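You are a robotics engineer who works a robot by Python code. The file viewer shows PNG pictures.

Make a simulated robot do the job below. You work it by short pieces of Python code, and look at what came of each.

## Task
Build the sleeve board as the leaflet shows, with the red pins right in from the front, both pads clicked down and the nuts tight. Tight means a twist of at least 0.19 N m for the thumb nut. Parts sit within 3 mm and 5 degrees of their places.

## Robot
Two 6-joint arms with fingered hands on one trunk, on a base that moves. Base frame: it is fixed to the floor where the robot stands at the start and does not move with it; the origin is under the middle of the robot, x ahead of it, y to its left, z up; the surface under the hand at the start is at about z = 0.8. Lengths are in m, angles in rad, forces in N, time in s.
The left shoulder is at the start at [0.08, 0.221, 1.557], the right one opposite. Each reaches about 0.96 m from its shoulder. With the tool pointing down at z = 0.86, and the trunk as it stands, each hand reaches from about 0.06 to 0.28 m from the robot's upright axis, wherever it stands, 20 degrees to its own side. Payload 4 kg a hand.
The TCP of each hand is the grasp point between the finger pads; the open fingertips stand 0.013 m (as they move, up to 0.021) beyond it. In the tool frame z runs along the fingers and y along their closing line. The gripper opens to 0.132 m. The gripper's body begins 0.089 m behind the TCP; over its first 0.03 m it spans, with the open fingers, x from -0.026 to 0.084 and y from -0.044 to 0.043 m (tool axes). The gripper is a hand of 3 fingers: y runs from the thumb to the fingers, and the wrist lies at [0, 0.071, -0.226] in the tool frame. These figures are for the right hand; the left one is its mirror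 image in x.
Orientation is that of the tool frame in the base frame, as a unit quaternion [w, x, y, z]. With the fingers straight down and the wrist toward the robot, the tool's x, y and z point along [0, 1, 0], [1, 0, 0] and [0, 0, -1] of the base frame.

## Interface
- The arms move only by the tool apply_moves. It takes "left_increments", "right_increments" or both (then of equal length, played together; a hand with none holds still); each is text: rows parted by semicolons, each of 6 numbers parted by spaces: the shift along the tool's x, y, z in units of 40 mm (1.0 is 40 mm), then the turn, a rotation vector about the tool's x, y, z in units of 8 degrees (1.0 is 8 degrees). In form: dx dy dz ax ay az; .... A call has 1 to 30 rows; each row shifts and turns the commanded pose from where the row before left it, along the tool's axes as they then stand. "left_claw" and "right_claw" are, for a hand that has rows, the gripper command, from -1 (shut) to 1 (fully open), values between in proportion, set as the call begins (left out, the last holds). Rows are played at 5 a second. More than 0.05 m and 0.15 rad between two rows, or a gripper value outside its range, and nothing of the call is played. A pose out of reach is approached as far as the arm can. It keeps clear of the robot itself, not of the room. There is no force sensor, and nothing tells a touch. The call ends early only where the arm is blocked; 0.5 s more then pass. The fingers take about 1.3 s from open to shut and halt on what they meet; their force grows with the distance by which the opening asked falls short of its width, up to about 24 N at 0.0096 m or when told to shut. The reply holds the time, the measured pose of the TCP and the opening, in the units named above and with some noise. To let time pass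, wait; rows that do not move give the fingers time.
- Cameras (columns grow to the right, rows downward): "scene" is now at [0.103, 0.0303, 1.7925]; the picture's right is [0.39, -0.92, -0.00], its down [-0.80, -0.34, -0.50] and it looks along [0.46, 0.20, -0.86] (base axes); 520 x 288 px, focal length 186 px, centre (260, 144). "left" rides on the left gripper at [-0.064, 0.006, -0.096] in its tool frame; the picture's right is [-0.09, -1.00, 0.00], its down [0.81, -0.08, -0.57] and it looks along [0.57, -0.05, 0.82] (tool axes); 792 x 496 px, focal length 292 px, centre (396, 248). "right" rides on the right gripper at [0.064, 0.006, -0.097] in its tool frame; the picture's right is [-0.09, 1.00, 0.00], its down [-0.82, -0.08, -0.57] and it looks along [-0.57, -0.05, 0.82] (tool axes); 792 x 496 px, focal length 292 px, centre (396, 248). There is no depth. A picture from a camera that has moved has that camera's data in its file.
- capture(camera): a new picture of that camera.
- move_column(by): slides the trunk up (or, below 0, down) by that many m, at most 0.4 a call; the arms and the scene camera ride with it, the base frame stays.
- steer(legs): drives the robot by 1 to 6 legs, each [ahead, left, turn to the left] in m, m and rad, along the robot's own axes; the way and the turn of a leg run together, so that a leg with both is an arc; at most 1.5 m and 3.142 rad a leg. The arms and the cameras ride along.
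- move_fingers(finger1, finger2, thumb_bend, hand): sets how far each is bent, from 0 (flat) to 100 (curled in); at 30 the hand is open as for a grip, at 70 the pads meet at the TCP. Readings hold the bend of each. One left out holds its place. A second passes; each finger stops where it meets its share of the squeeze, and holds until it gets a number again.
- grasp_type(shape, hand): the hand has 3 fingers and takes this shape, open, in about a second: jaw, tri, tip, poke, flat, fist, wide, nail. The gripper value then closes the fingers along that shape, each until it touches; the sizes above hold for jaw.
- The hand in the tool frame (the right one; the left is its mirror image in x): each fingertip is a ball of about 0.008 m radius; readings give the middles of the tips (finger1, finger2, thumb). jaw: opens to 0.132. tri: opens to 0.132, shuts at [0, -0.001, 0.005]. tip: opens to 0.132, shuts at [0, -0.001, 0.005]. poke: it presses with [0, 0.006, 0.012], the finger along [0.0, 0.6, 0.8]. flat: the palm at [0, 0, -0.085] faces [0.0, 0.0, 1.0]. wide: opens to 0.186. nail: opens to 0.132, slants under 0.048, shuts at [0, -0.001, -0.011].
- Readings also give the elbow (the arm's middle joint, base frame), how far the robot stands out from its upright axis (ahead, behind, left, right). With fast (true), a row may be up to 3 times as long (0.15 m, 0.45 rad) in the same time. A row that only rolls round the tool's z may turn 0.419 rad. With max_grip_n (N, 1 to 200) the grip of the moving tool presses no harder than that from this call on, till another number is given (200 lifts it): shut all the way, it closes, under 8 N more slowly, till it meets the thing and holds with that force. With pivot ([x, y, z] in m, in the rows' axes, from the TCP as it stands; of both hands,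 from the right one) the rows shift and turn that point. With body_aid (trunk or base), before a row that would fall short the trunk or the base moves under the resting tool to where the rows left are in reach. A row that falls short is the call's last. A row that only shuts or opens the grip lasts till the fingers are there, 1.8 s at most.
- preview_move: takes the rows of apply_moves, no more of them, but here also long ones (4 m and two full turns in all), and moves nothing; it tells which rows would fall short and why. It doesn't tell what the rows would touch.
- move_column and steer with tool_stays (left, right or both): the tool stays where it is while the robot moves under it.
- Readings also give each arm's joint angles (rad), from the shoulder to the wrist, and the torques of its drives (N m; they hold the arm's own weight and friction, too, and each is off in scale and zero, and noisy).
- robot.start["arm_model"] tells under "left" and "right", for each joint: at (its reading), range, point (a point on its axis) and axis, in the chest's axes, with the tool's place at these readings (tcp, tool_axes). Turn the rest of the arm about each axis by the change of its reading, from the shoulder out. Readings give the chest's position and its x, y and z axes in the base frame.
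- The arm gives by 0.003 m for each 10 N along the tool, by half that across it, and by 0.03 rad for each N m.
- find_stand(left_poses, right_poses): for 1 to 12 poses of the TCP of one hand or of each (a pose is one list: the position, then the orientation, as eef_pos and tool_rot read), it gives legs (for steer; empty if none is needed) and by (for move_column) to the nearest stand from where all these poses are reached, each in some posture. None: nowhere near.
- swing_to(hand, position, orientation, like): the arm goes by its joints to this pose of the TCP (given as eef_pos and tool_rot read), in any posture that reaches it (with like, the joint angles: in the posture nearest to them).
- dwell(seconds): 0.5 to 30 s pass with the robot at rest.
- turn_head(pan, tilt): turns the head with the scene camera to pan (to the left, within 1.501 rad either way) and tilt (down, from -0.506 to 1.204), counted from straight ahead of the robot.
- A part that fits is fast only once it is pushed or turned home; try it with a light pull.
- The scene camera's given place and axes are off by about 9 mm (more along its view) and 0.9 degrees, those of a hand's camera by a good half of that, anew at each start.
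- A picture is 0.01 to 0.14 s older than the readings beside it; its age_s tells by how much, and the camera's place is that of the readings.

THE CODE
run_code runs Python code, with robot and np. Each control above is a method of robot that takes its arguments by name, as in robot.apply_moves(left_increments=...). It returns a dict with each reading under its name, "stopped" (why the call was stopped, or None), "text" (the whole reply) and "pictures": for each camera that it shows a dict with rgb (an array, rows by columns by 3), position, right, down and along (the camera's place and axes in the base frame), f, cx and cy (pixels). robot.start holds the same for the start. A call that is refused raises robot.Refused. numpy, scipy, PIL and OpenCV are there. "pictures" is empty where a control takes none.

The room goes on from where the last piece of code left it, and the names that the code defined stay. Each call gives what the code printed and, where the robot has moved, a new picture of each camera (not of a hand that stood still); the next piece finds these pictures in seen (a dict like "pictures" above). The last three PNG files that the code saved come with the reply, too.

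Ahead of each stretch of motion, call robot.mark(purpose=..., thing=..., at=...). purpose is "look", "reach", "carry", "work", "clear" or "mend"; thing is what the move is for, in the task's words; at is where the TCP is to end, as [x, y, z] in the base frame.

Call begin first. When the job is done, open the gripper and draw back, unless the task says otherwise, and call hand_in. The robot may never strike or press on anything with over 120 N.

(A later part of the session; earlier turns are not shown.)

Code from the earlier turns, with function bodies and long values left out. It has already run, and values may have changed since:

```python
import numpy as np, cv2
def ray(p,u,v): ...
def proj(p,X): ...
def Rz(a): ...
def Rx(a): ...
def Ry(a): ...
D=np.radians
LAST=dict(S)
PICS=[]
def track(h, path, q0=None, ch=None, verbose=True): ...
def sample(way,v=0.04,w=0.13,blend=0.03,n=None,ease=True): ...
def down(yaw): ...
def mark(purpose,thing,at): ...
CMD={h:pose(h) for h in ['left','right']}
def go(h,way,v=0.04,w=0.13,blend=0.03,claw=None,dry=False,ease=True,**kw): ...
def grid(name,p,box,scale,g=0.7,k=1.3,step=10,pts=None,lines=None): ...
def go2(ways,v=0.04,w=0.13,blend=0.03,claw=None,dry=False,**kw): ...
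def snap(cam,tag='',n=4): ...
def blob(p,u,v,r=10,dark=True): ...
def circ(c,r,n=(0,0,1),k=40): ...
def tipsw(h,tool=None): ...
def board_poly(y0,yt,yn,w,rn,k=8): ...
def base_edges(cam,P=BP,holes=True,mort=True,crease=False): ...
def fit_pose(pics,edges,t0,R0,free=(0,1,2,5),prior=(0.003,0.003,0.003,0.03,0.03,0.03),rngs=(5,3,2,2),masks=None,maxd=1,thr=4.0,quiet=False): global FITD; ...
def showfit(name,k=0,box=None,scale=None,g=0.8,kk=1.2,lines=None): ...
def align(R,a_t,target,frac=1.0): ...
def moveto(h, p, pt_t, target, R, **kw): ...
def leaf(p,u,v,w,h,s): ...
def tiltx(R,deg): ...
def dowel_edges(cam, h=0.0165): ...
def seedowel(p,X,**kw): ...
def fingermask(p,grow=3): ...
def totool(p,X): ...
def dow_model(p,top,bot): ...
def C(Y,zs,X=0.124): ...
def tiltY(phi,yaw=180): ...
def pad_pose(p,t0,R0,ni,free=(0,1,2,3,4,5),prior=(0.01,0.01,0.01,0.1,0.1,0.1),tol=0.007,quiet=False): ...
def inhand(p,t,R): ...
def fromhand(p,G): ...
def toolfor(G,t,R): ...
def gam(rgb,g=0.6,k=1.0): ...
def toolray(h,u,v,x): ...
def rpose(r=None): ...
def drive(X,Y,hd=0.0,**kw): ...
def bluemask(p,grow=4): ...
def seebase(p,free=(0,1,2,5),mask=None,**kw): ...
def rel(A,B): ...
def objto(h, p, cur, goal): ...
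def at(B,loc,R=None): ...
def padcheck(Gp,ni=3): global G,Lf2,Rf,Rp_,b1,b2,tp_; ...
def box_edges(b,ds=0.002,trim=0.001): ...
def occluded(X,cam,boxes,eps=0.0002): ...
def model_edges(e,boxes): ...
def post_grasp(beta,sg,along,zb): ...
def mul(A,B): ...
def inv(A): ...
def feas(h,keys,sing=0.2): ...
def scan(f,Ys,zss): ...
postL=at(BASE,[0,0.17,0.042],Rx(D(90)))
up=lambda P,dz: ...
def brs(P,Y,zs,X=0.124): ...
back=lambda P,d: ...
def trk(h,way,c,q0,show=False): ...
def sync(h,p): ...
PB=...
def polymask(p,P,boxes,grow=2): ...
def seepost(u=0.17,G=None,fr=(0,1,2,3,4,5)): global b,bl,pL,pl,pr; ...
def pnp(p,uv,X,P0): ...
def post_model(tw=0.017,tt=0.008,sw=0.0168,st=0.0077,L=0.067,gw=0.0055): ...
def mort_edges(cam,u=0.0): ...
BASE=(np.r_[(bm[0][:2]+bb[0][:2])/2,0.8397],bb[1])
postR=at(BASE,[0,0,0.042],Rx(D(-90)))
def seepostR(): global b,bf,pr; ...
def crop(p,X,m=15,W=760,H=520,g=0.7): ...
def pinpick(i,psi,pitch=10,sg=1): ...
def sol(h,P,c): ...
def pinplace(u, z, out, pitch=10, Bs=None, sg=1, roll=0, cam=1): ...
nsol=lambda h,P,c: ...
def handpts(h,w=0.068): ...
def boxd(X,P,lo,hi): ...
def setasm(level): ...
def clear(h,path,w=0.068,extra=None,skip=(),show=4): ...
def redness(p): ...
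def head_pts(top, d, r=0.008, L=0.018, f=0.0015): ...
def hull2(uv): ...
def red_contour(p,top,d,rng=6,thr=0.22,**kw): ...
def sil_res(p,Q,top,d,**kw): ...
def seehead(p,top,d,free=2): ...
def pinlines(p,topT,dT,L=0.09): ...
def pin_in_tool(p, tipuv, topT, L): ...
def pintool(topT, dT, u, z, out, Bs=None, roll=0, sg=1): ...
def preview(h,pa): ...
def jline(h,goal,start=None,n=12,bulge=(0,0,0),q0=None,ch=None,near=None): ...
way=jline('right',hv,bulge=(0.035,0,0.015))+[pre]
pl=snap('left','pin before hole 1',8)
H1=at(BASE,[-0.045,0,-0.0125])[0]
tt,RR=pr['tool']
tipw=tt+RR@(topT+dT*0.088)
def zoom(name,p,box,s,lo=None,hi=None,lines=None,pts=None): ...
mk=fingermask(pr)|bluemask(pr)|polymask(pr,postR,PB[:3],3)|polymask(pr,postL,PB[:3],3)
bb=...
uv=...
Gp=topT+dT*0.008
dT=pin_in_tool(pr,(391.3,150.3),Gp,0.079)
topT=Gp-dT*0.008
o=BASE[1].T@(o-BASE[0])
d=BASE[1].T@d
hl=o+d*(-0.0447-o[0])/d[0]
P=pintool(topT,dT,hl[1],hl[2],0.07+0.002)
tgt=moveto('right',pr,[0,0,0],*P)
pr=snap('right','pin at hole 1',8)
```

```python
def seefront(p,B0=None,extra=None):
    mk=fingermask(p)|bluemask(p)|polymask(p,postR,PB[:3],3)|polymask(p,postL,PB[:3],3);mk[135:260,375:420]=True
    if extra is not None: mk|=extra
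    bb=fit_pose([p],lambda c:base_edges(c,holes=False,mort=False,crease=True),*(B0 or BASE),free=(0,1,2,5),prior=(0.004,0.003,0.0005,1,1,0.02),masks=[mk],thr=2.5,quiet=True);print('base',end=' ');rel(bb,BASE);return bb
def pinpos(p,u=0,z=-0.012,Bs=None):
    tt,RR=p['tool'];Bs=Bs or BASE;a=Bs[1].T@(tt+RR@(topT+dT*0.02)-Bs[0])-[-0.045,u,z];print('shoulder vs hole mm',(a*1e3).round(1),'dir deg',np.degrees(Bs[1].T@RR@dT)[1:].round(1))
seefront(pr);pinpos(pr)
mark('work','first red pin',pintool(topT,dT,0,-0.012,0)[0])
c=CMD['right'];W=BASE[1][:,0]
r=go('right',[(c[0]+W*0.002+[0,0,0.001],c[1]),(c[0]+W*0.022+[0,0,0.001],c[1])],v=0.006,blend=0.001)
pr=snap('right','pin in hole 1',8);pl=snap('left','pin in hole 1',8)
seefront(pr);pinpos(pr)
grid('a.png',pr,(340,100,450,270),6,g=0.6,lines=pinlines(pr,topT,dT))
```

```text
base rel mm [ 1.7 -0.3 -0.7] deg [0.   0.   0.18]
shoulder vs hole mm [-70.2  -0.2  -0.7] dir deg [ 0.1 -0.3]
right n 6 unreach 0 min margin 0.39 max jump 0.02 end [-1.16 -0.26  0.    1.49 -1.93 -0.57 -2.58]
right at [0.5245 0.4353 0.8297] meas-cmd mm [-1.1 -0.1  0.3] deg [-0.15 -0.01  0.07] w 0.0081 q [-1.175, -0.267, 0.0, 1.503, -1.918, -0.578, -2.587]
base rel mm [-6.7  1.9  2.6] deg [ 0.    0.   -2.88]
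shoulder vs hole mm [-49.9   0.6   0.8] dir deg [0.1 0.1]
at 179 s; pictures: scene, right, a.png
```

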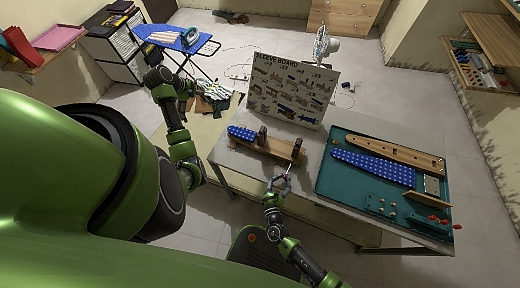

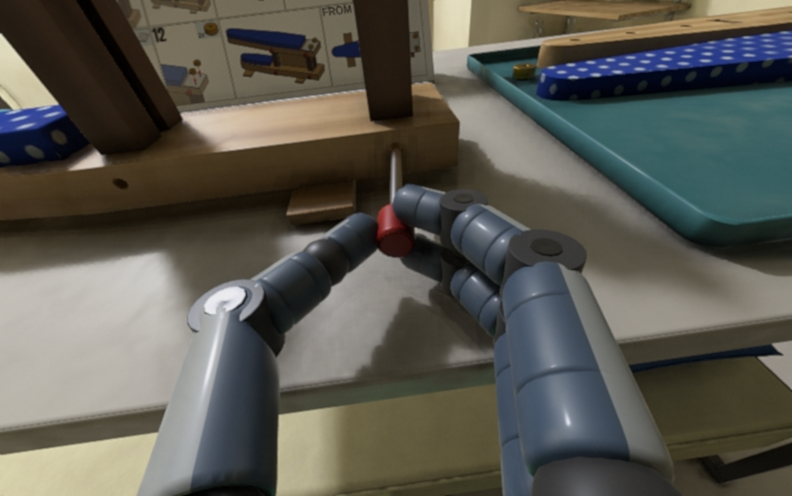

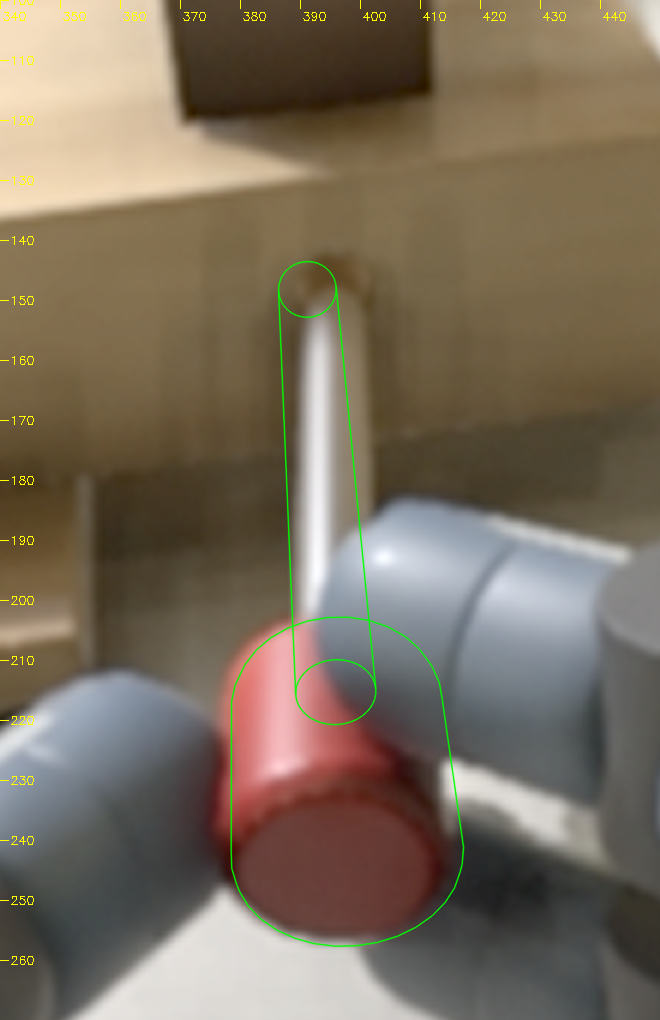

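```python
BASE0=BASE
piv=at(BASE0,[0,0.31,0])[0];th=D(3.3);B1=(piv+Rz(th)@(BASE0[0]-piv),Rz(th)@BASE0[1])
def setbase(B_):
    global BASE,postR,postL
    BASE=(np.r_[B_[0][:2],0.8397],Rz(np.arctan2(B_[1][1,0],B_[1][0,0])));postL=at(BASE,[0,0.17,0.042],Rx(D(90)));postR=at(BASE,[0,0,0.042],Rx(D(-90)));setasm(0)
setbase(B1)
mkr=fingermask(pr)|bluemask(pr)|polymask(pr,postR,PB[:3],3)|polymask(pr,postL,PB[:3],3);mkr[135:260,375:420]=True
mkl=fingermask(pl)|bluemask(pl)|polymask(pl,postL,PB,3)
bb=fit_pose([pr,pl],lambda c:base_edges(c,holes=False,mort=False,crease=True),*B1,free=(0,1,5),prior=(0.01,0.01,0.001,1,1,0.05),masks=[mkr,mkl],thr=2.5,rngs=(8,5,3,2,2));rel(bb,BASE0);showfit('a.png',box=(0,40,470,240))
setbase(bb);pinpos(pr)
zoom('b.png',pr,(375,128,415,173),22,lines=[proj(pr,circ(at(BASE,[-0.045,0,-0.012])[0],0.004,BASE[1][:,0]))])
grid('c.png',pl,(350,410,440,470),14,g=0.6)
```

```text
fit d mm [1.16 0.22 0.  ] deg [0.   0.   0.41] n 922 inl 499 med 0.61 sd [0.22 0.17 1.02]
rel mm [19.   0.8  0. ] deg [0.   0.   3.71]
shoulder vs hole mm [-68.6   7.1   0.8] dir deg [-3.6  0.1]
at 179 s; pictures: a.png, b.png, c.png
```

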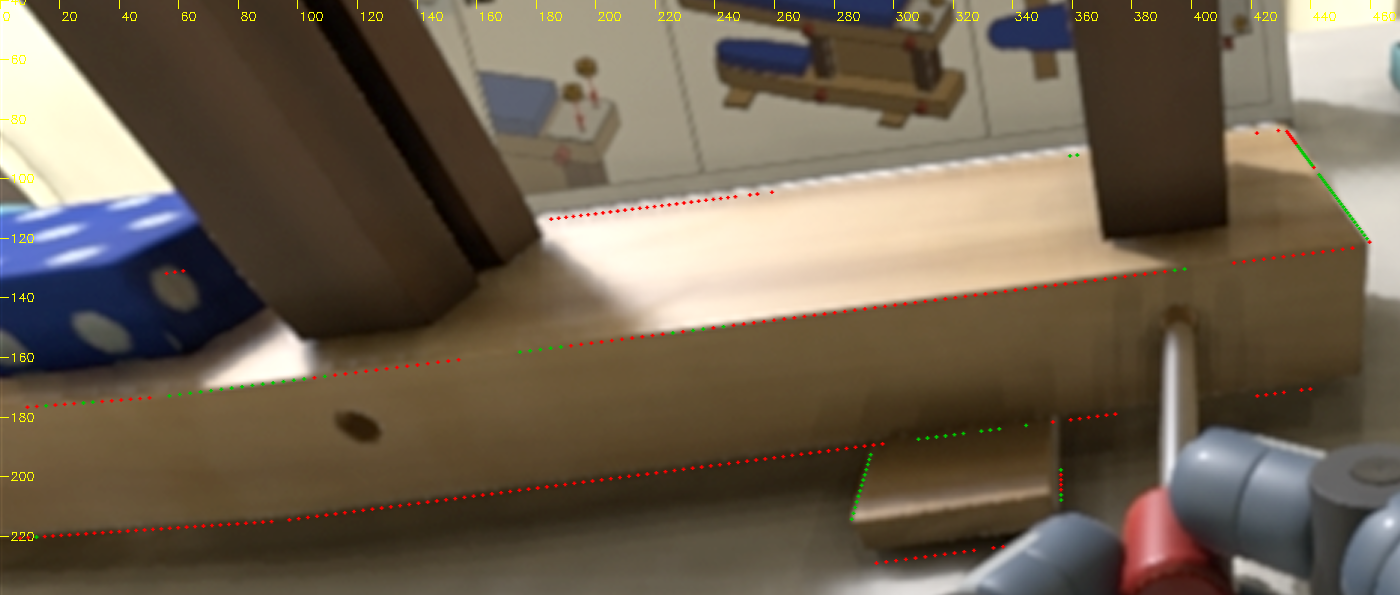

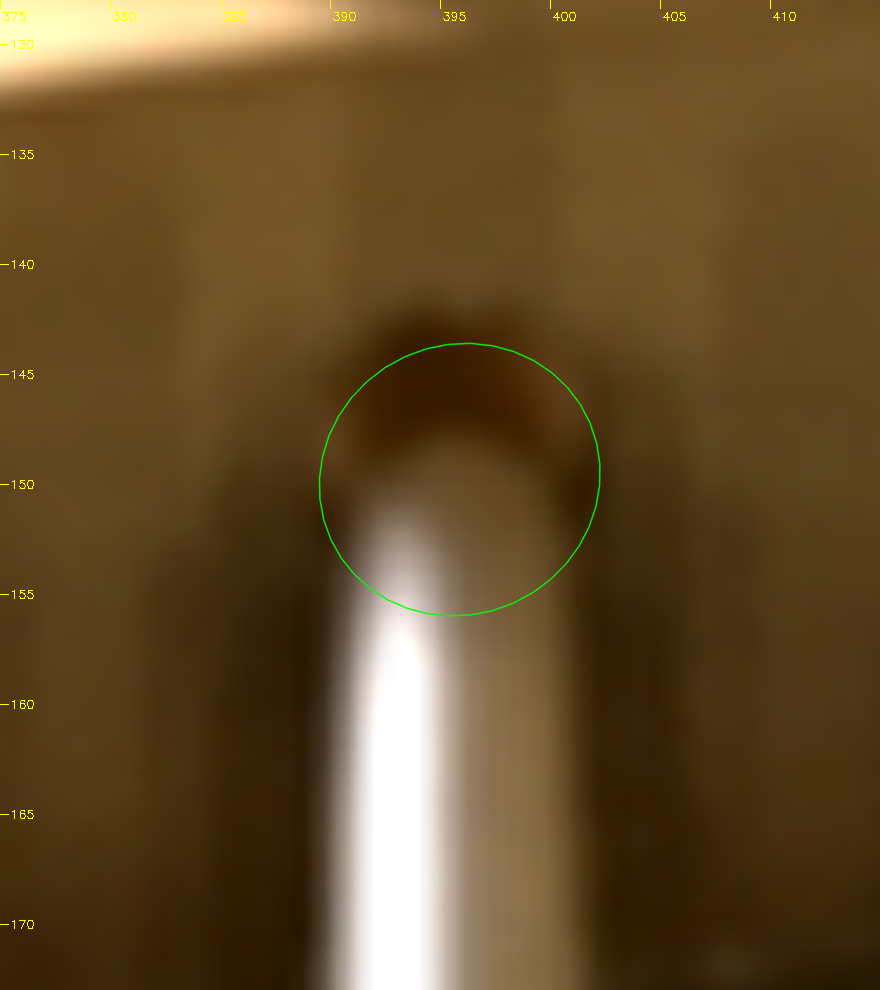

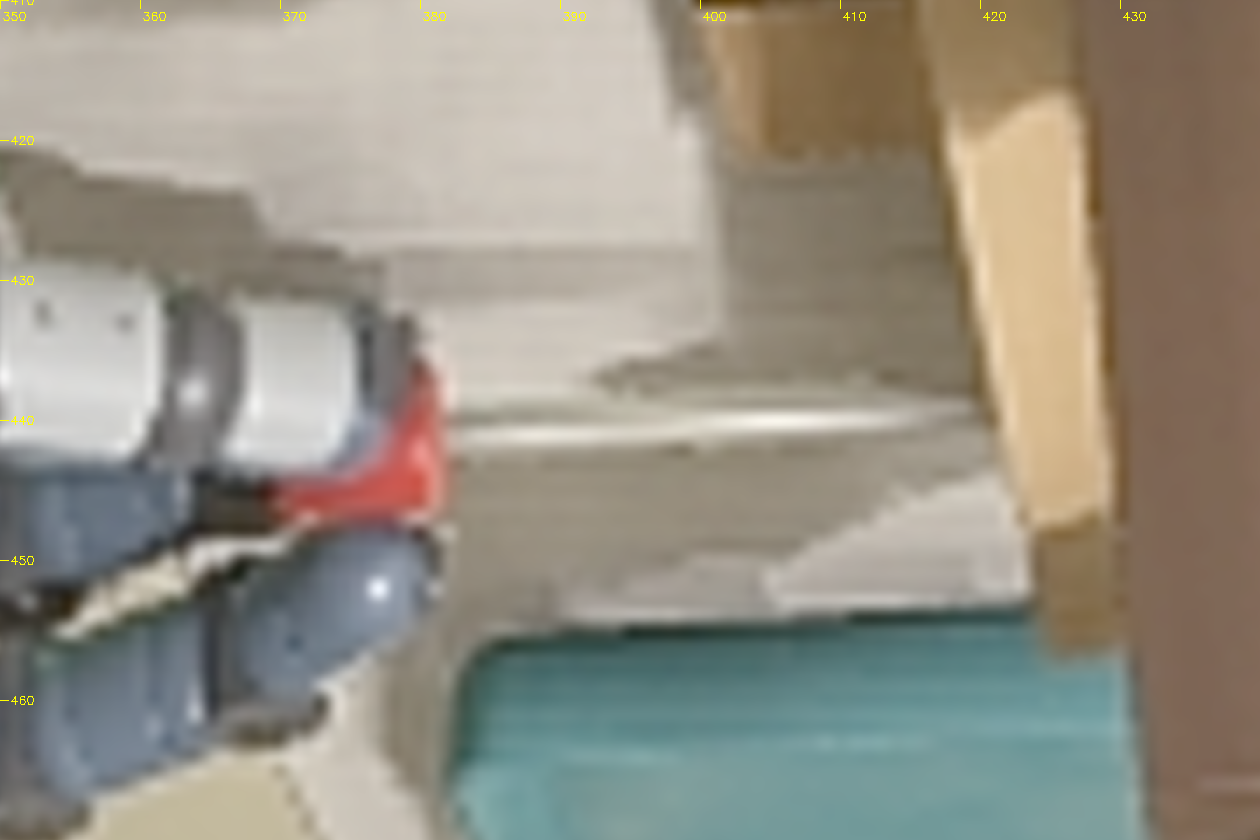

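```python
Gp=topT+dT*0.008
dT=pin_in_tool(pr,(395.4,152.6),Gp,0.079);topT=Gp-dT*0.008;print(np.degrees(np.arcsin(dT[:2])))
Rs=BASE[1]@Rz(D(-4.2))@Ry(D(8))@down(90)
print(Rs.round(2))
stop=(at(BASE,[0.045+0.009,0.085,-0.013])[0],Rs)
hovL=(stop[0]+[0.012,0,0.04],Rs)
wayL=[(np.array([0.68,0.76,1.0]),down(135)),(np.array([0.725,0.58,0.985]),down(100)),(hovL[0]+[0.004,0,0.05],Rs),hovL]
pa=sample([CMD['left']]+wayL);track('left',pa+[stop]);clear('left',pa,w=0.16,show=6);clear('left',[hovL,stop],w=0.16,show=6)
preview('left',pa+[stop])
```

```text
[6.4463 0.2195]
[[-0.99  0.06 -0.14]
 [ 0.06  1.    0.01]
 [ 0.14 -0.   -0.99]]
left n 16 unreach 0 min margin 0.07 max jump 0.12 end [-0.02  0.46  0.    1.18  0.71 -1.75  1.68]
clear [('base', 17, 14.0, 10), ('leaflet', 18, 12.0, 20), ('post0', 22, 14.0, 12), ('post1', 23, 14.0, 1), ('spad', 29, 14.0, 0), ('ten0', 33, 14.0, 10)]
clear [('base', -7, 1.0, 10), ('post0', 10, 1.0, 12), ('spad', 11, 1.0, 2), ('post1', 11, 1.0, 1), ('table', 11, 1.0, 5), ('leaflet', 20, 0.0, 20)]
16 every row is in reach
left fingertips at the last pose, as now bent (base frame): [[0.541, 0.753, 0.82], [0.518, 0.748, 0.823], [0.559, 0.617, 0.822]]
at 179 s; pictures: scene
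```

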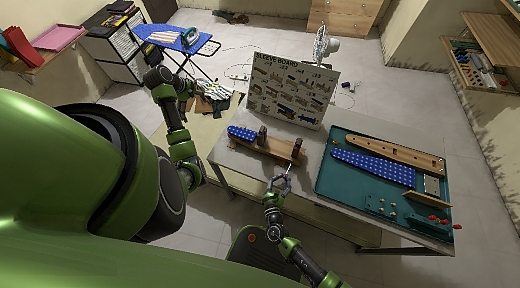

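```python
stop=(at(BASE,[0.0605,0.085,-0.013])[0],Rs);hovL=(stop[0]+[0.008,0,0.03],Rs)
wayL=[(np.array([0.68,0.76,0.995]),down(138)),(np.array([0.725,0.58,0.975]),down(103)),(hovL[0]+[0.004,0,0.05],Rs),hovL]
P=pintool(topT,dT,0,-0.012,0.07+0.005);tgt=moveto('right',pr,[0,0,0],*P);c=CMD['right']
wayR=[(c[0]-BASE0[1][:,0]*0.006,c[1]),tgt]
mark('mend','base (steady it for the red pin)',stop[0])
r=go2({'left':wayL,'right':wayR},claw={'left':0.72},blend=0.03)
pr=snap('right','pin before hole 1',8);pl=snap('left','behind base',8)
print(LAST['left_fingertips']);print(((tipsw('left',pl['tool'])-BASE[0])@BASE[1]*1e3).round(1))
zoom('b.png',pr,(372,125,412,170),22,lines=[proj(pr,circ(at(BASE,[-0.045,0,-0.012])[0],0.004,BASE[1][:,0]))])
```

```text
left n 15 unreach 0 min margin 0.11 max jump 0.14 end [-0.02  0.51  0.    1.19  0.72 -1.8   1.72]
right n 15 unreach 0 min margin 0.43 max jump 0.02 end [-1.11 -0.32  0.    1.52 -2.17 -0.47 -2.38]
left at [0.7205 0.514  0.8548] meas-cmd mm [-1.8  2.  -1.9] deg [ 0.25 -0.2  -0.15] w 0.1616 q [-0.016, 0.489, 0.0, 1.232, 0.714, -1.813, 1.728]
right at [0.5192 0.4268 0.8286] meas-cmd mm [ 0.  -0.1  0.1] deg [-0.01  0.26 -0.02] w 0.0082 q [-1.131, -0.323, 0.0, 1.531, -2.121, -0.485, -2.423]
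[[-0.0116, 0.0876, -0.0035], [0.0121, 0.0877, -0.0025], [-0.0003, -0.0891, -0.0058]]
[[ 85.4 173.3  17.5]
 [ 61.9 175.2  19.8]
 [ 61.4  -2.1  20.7]]
at 182 s; pictures: scene, right, left, b.png
```

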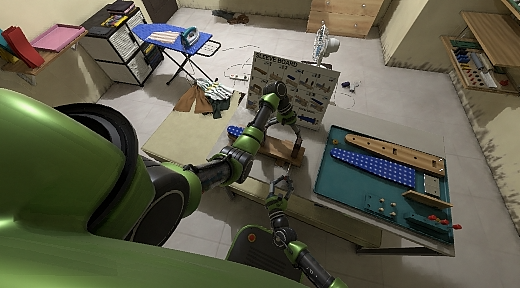

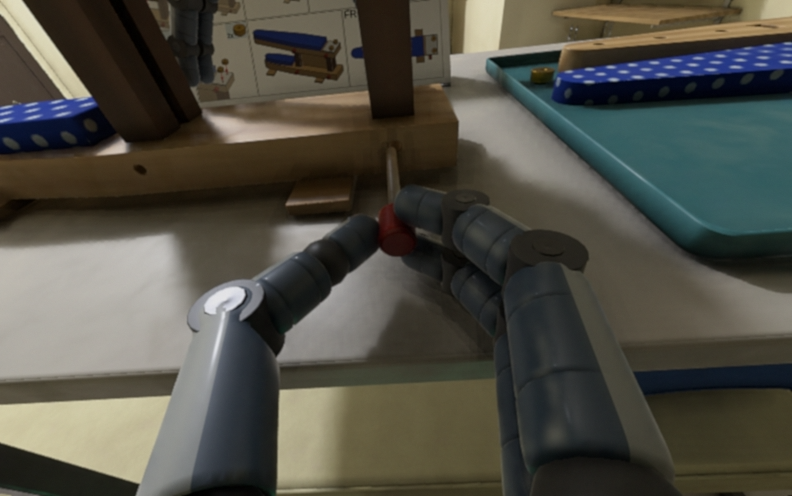

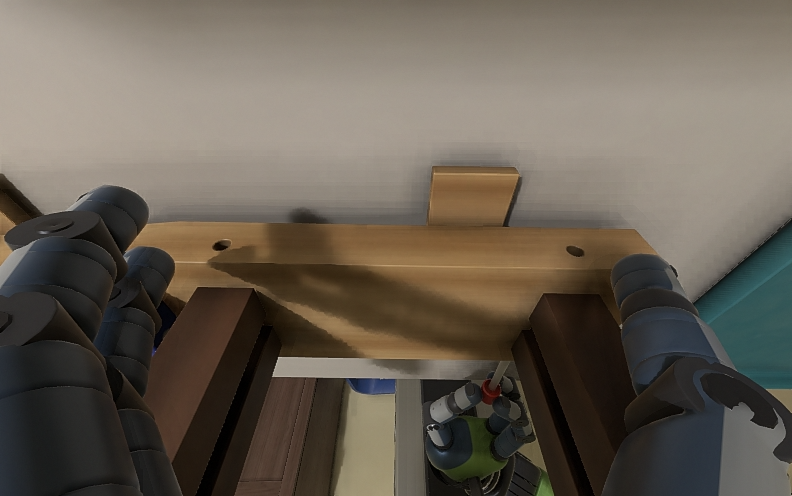

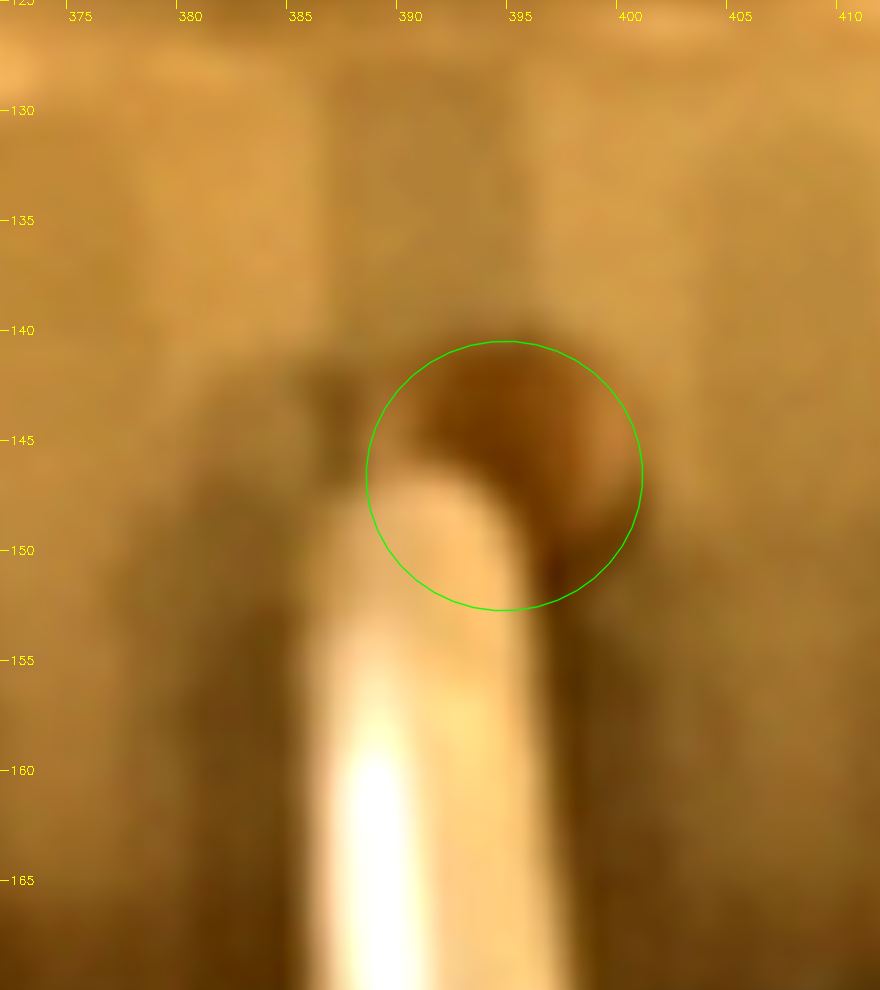

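```python
mkl=fingermask(pl)|bluemask(pl)|polymask(pl,postL,PB,4)|polymask(pl,postR,PB,4);mkl[180:,:180]=True;mkl[250:,610:]=True
bl=fit_pose([pl],lambda c:base_edges(c,holes=False,mort=False,crease=True),*BASE,free=(0,1,2,5),prior=(0.004,0.004,0.001,1,1,0.02),masks=[mkl],thr=2.5);rel(bl,BASE);showfit('a.png')
br=seefront(pr)
for uv in ((221.5,245),(574.5,251)):
    u_,v_,m_=blob(pl,*uv,r=13);o,d=ray(pl,u_,v_);o=bl[1].T@(o-bl[0]);d=bl[1].T@d;print('back hole',((o+d*(0.045-o[0])/d[0])*1e3).round(1),m_)
p1=[p for p in PICS if p['tag']=='pin before hole 1' and p['cam']=='left'][0];p1r=[p for p in PICS if p['tag']=='pin before hole 1' and p['cam']=='right'][0]
g=p1['rgb'].astype(float).sum(2);xs=np.arange(372,402);vs=[]
for x in xs:
    v0=int(round(441.8-(x-363)*0.085));w=g[v0-2:v0+3,x];k=w.argmax()
    a,b_,c_=g[v0-2+k-1,x],g[v0-2+k,x],g[v0-2+k+1,x];vs.append(v0-2+k+0.5*(a-c_)/(a-2*b_+c_))
print('slope seen',np.polyfit(xs[10:],vs[10:],1),np.polyfit(xs,vs,1))
tt,RR=p1r['tool']
for pit in (10,7.7,6.7):
    d_=np.array([np.sin(D(pit)),-0.026,0]);d_[2]=np.sqrt(1-d_@d_);uv=proj(p1,np.array([tt+RR@(Gp+d_*s) for s in (0.012,0.082)]));print(pit,uv.round(1).tolist(),(uv[1,1]-uv[0,1])/(uv[1,0]-uv[0,0]))
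```

```text
fit d mm [-2.5   0.2  -1.51] deg [ 0.    0.   -0.12] n 319 inl 266 med 0.26 sd [0.22 0.21 0.17 1.13]
rel mm [-2.5  0.2 -1.5] deg [ 0.    0.   -0.12]
base rel mm [ 1.4  0.3 -0.1] deg [0.   0.   0.28]
back hole [ 45.  169.8  -9.4] 166.89068100358423
back hole [ 45.   -1.4 -11.8] 153.73238647933212
slope seen [ -0.0949 476.4974] [ -0.0862 473.0333]
10 [[362.5, 441.6], [403.1, 440.0]] -0.037816842367042046
7.7 [[362.5, 441.3], [403.0, 437.9]] -0.08285840574421836
6.7 [[362.5, 441.1], [403.0, 437.0]] -0.10236277045433792
at 182 s; pictures: a.png
```

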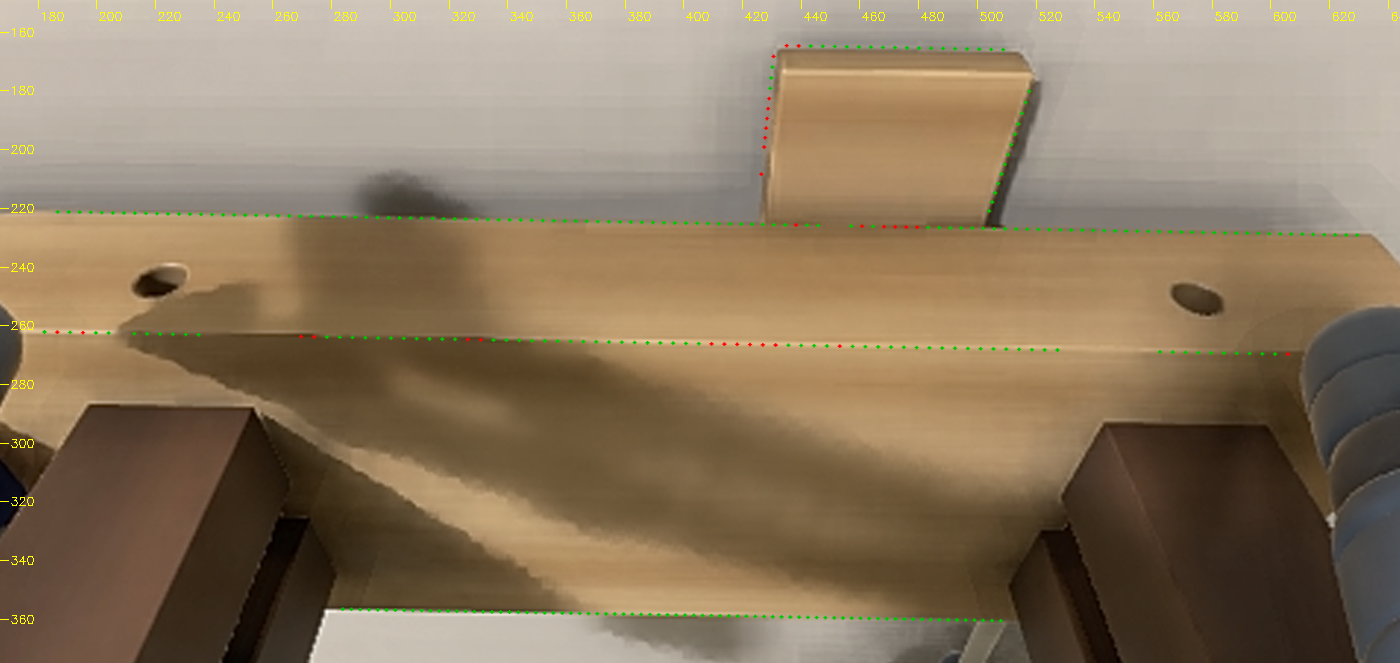

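```python
dT=pin_in_tool(pr,(390.9,150.7),Gp,0.081);topT=Gp-dT*0.008;print(np.degrees(np.arcsin(dT[:2])))
o,d=ray(pr,394.8,146.2);o=br[1].T@(o-br[0]);d=br[1].T@d;hl=o+d*(-0.045-o[0])/d[0];print(hl);pinpos(pr,Bs=br)
P=pintool(topT,dT,hl[1],hl[2],0.07+0.002,Bs=br);tgt=moveto('right',pr,[0,0,0],*P)
c=CMD['left'];cl_=(c[0]+BASE[1]@[-0.0104,0,-0.033],c[1])
r=go2({'left':[(c[0]+BASE[1]@[-0.006,0,-0.03],c[1]),cl_],'right':[tgt]},v=0.012,blend=0.004)
pr=snap('right','pin at hole 1',8);pl=snap('left','behind base',8)
br=seefront(pr);pinpos(pr,Bs=br)
zoom('b.png',pr,(372,125,412,170),22,lines=[proj(pr,circ(at(br,[-0.045,0,-0.012])[0],0.004,BASE[1][:,0]))])
```

```text
[ 6.8827 -1.7247]
[-0.045   0.     -0.0121]
shoulder vs hole mm [-75.5   0.8  -0.1] dir deg [1.4 0.1]
left n 4 unreach 0 min margin 0.22 max jump 0.04 end [-0.02  0.47  0.    1.16  0.71 -1.74  1.67]
right n 4 unreach 0 min margin 0.58 max jump 0.04 end [-1.12 -0.31  0.    1.51 -2.12 -0.49 -2.43]
left at [0.7126 0.5125 0.8239] meas-cmd mm [0.7 0.6 0.2] deg [ 0.02 -0.28  0.09] w 0.1617 q [-0.017, 0.461, 0.0, 1.183, 0.703, -1.751, 1.679]
right at [0.5221 0.4265 0.8271] meas-cmd mm [-0.6 -0.1 -1.5] deg [-0.05  0.15  0.12] w 0.0082 q [-1.131, -0.311, 0.0, 1.52, -2.091, -0.497, -2.447]
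base rel mm [ 0.4 -0.  -0. ] deg [ 0.  0. -0.]
shoulder vs hole mm [-71.3  -0.1  -1.3] dir deg [0.5 0.1]
at 184 s; pictures: scene, right, left, b.png
```

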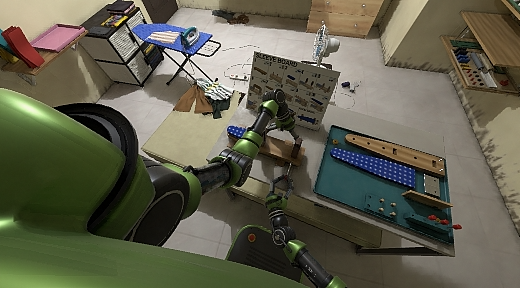

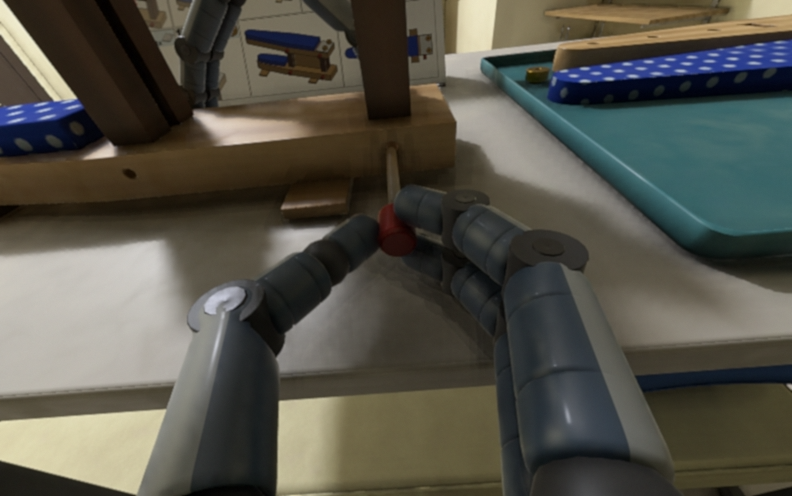

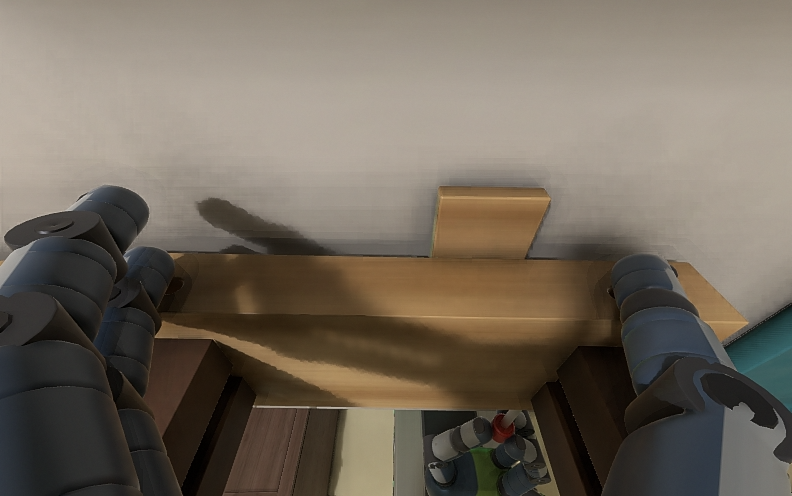

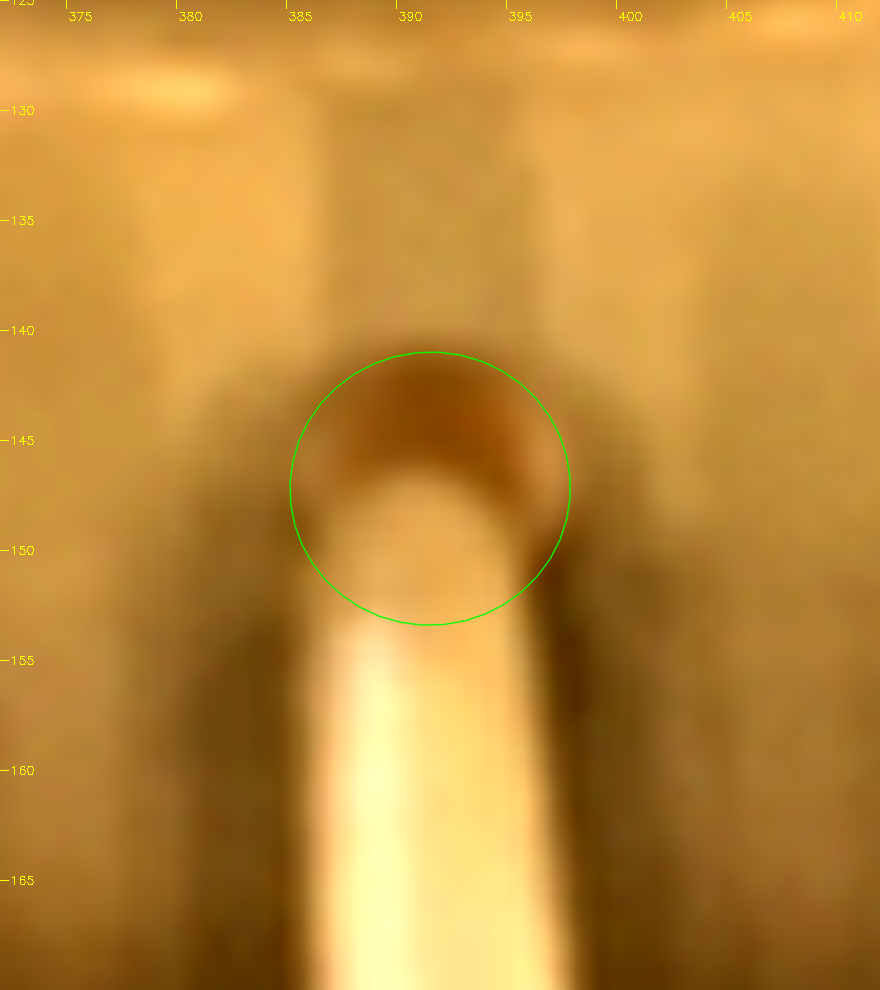

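```python
c=CMD['right'];W=BASE[1][:,0]
r=go('right',[(c[0]+[0,-0.0003,0.002],c[1])])
pr=snap('right','pin at hole 1',8)
br=seefront(pr);pinpos(pr,Bs=br)
zoom('b.png',pr,(372,125,412,170),22,lines=[proj(pr,circ(at(br,[-0.045,0,-0.012])[0],0.004,BASE[1][:,0]))])
mkl=fingermask(pl)|bluemask(pl)|polymask(pl,postL,PB,4)|polymask(pl,postR,PB,4);mkl[180:,:200]=True;mkl[250:,605:]=True
bl=fit_pose([pl],lambda c:base_edges(c,holes=False,mort=False,crease=True),*BASE,free=(0,1,2,5),prior=(0.004,0.004,0.001,1,1,0.02),masks=[mkl],thr=2.5);rel(bl,BASE)
print(((tipsw('left',pl['tool'])-bl[0])@bl[1]*1e3).round(1))
```

```text
right n 1 unreach 0 min margin 0.57 max jump 0.02 end [-1.12 -0.31  0.    1.52 -2.11 -0.49 -2.44]
right at [0.5221 0.4257 0.8305] meas-cmd mm [-0.6 -0.7 -0.1] deg [-0.05  0.15  0.12] w 0.0082 q [-1.129, -0.316, 0.0, 1.531, -2.082, -0.494, -2.457]
base rel mm [ 0.8 -0.1  0.5] deg [0.   0.   0.09]
shoulder vs hole mm [-71.5  -0.5   1.4] dir deg [0.5 0.1]
fit d mm [-2.33  0.12  0.01] deg [ 0.    0.   -0.39] n 248 inl 177 med 0.31 sd [0.27 0.22 0.13 2.18]
rel mm [-2.3  0.2  0. ] deg [ 0.    0.   -0.39]
[[ 78.1 172.1 -14.1]
 [ 54.6 173.7 -11.8]
 [ 56.2  -3.5 -10.9]]
at 185 s; pictures: scene, left, b.png
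```

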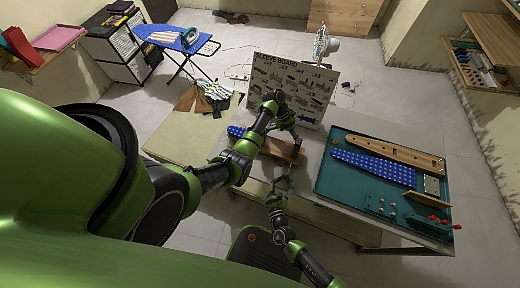

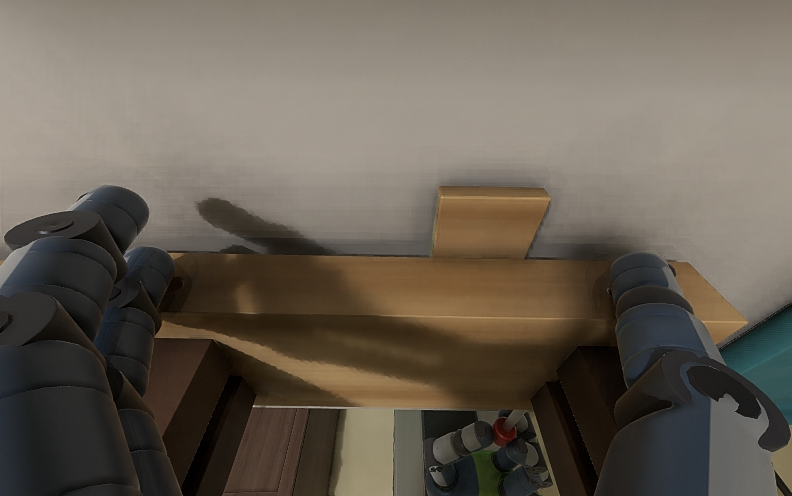

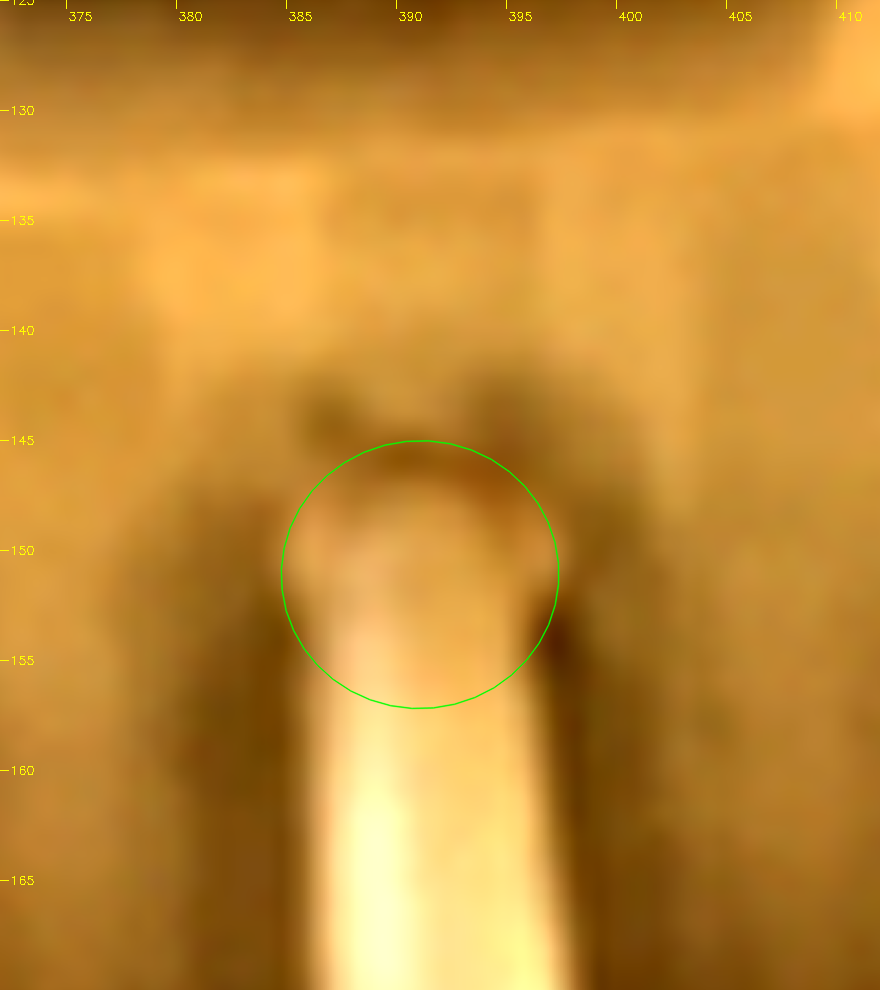

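```python
mark('work','first red pin',pintool(topT,dT,0,-0.012,0)[0])
c=CMD['right']
r=go('right',[(c[0]+W*0.008+[0,0,-0.0007],c[1])],v=0.004,ease=False)
def chk(u=0,box=(340,100,450,270)):
    global pr,br
    pr=snap('right','pin going in',8)
    br=seefront(pr);pinpos(pr,u=u,Bs=br)
    zoom('a.png',pr,box,6,lines=[proj(pr,circ(at(br,[-0.045,u,-0.012])[0],0.004,BASE[1][:,0]))]+pinlines(pr,topT,dT)[:1])
chk()
```

```text
right n 3 unreach 0 min margin 0.58 max jump 0.04 end [-1.08 -0.3   0.    1.51 -2.15 -0.46 -2.4 ]
right at [0.5295 0.4245 0.8311] meas-cmd mm [-1.1 -1.9  1.2] deg [0.03 0.22 0.03] w 0.0082 q [-1.098, -0.307, 0.0, 1.525, -2.117, -0.466, -2.429]
base rel mm [ 0.7 -0.9  0.5] deg [0.  0.  0.1]
shoulder vs hole mm [-63.7  -0.7   1.7] dir deg [0.4 0.1]
at 186 s; pictures: scene, right, a.png
```

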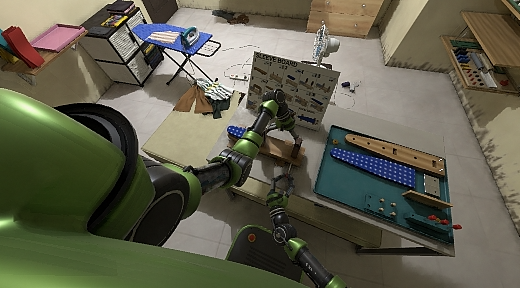

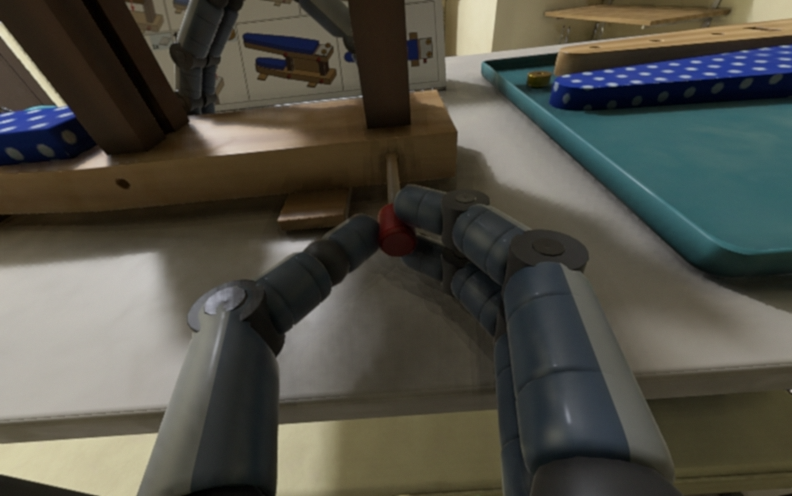

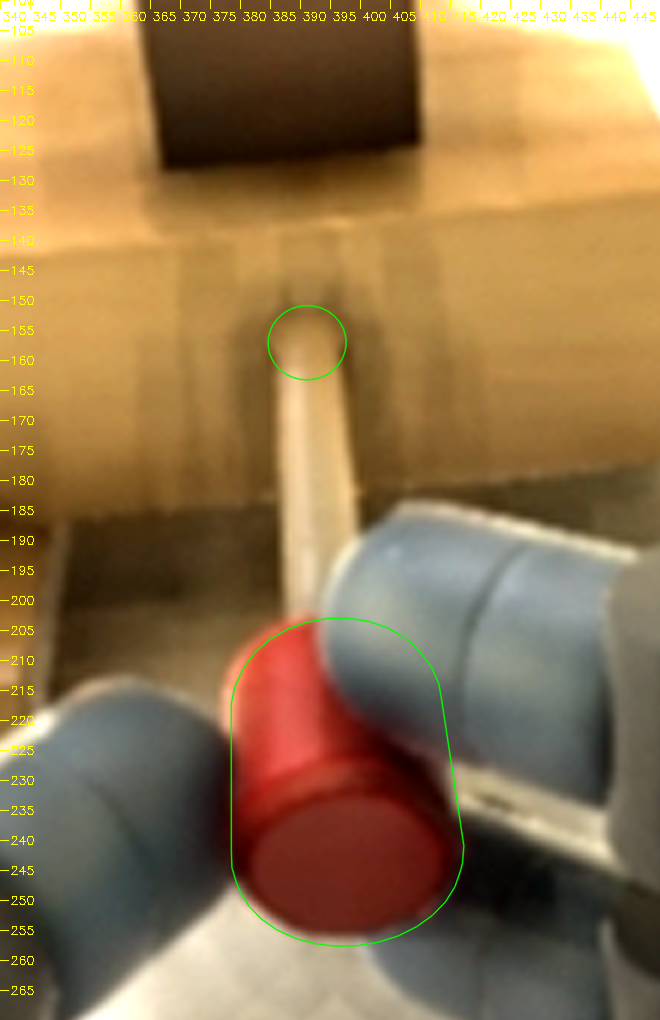

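```python
c=CMD['right']
r=go('right',[(c[0]+W*0.028+[0,0.0008,-0.001],c[1])],v=0.006)
chk()
```

```text
right n 7 unreach 0 min margin 0.57 max jump 0.04 end [-0.99 -0.26  0.    1.48 -2.29 -0.39 -2.28]
right at [0.5586 0.4253 0.829 ] meas-cmd mm [-0.1 -2.5  0.1] deg [-0.13  0.24  0.04] w 0.0082 q [-0.998, -0.269, 0.0, 1.491, -2.264, -0.387, -2.307]
base rel mm [ 1.3 -1.1 -0.1] deg [0.   0.   0.13]
shoulder vs hole mm [-35.6  -0.4   0.3] dir deg [0.4 0.1]
at 188 s; pictures: scene, right, a.png
```

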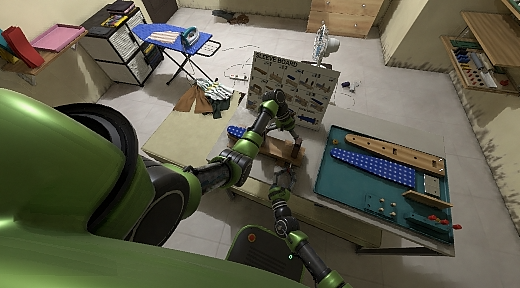

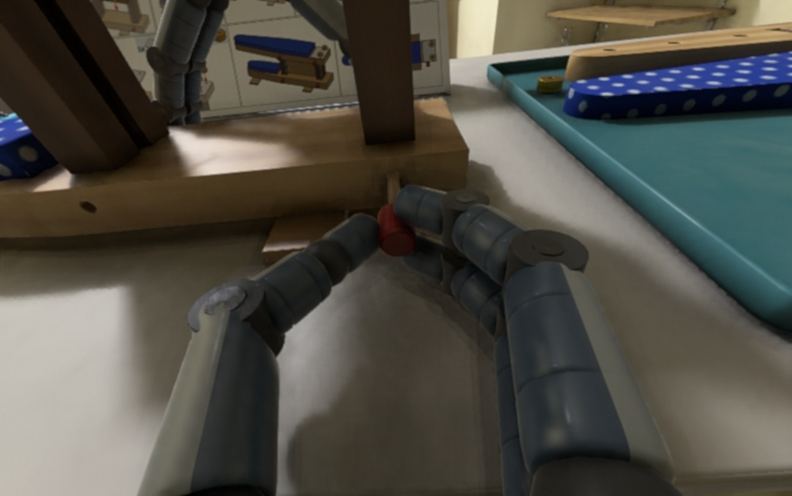

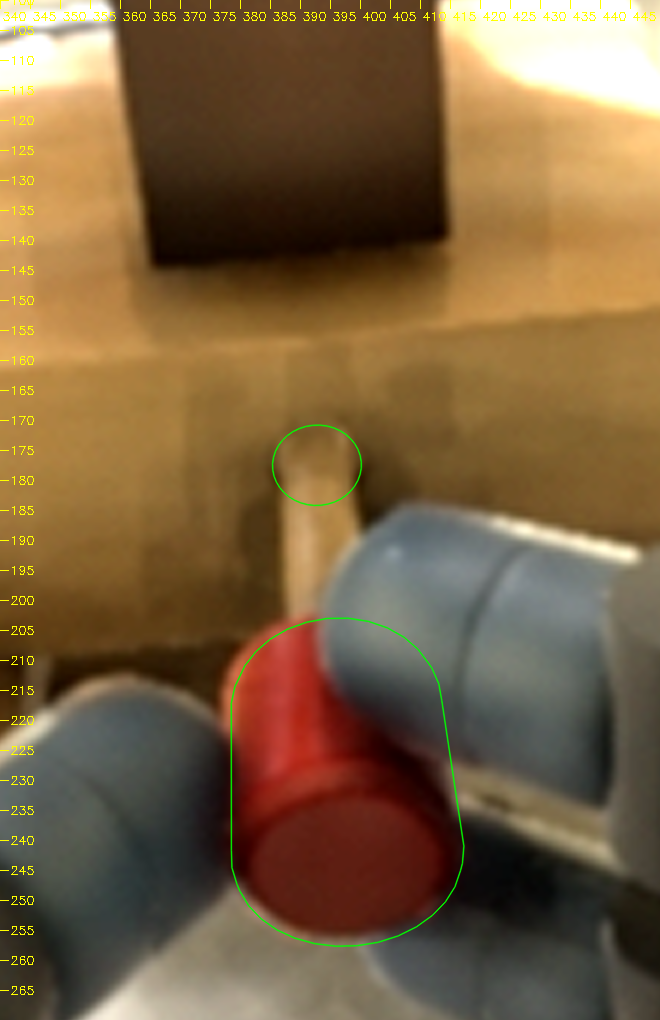

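```python
c=CMD['right']
r=go('right',[(c[0]+W*0.0365+[0,0.0004,-0.0003],c[1])],v=0.007)
chk(box=(340,130,450,290))
pl=snap('left','pin 1 in',8)
grid('b.png',pl,(440,380,640,496),6,g=0.6)
```

```text
right n 7 unreach 0 min margin 0.33 max jump 0.05 end [-0.88 -0.2   0.    1.43 -2.53 -0.31 -2.07]
right at [0.5934 0.4279 0.8282] meas-cmd mm [-1.8 -0.8 -0.4] deg [-0.12  0.16  0.37] w 0.0082 q [-0.89, -0.213, 0.0, 1.445, -2.478, -0.311, -2.119]
base rel mm [ 1.2 -0.6 -0.7] deg [0.   0.   0.06]
shoulder vs hole mm [-0.7  0.8  0.3] dir deg [0.5 0.1]
at 190 s; pictures: scene, right, a.png, b.png
```

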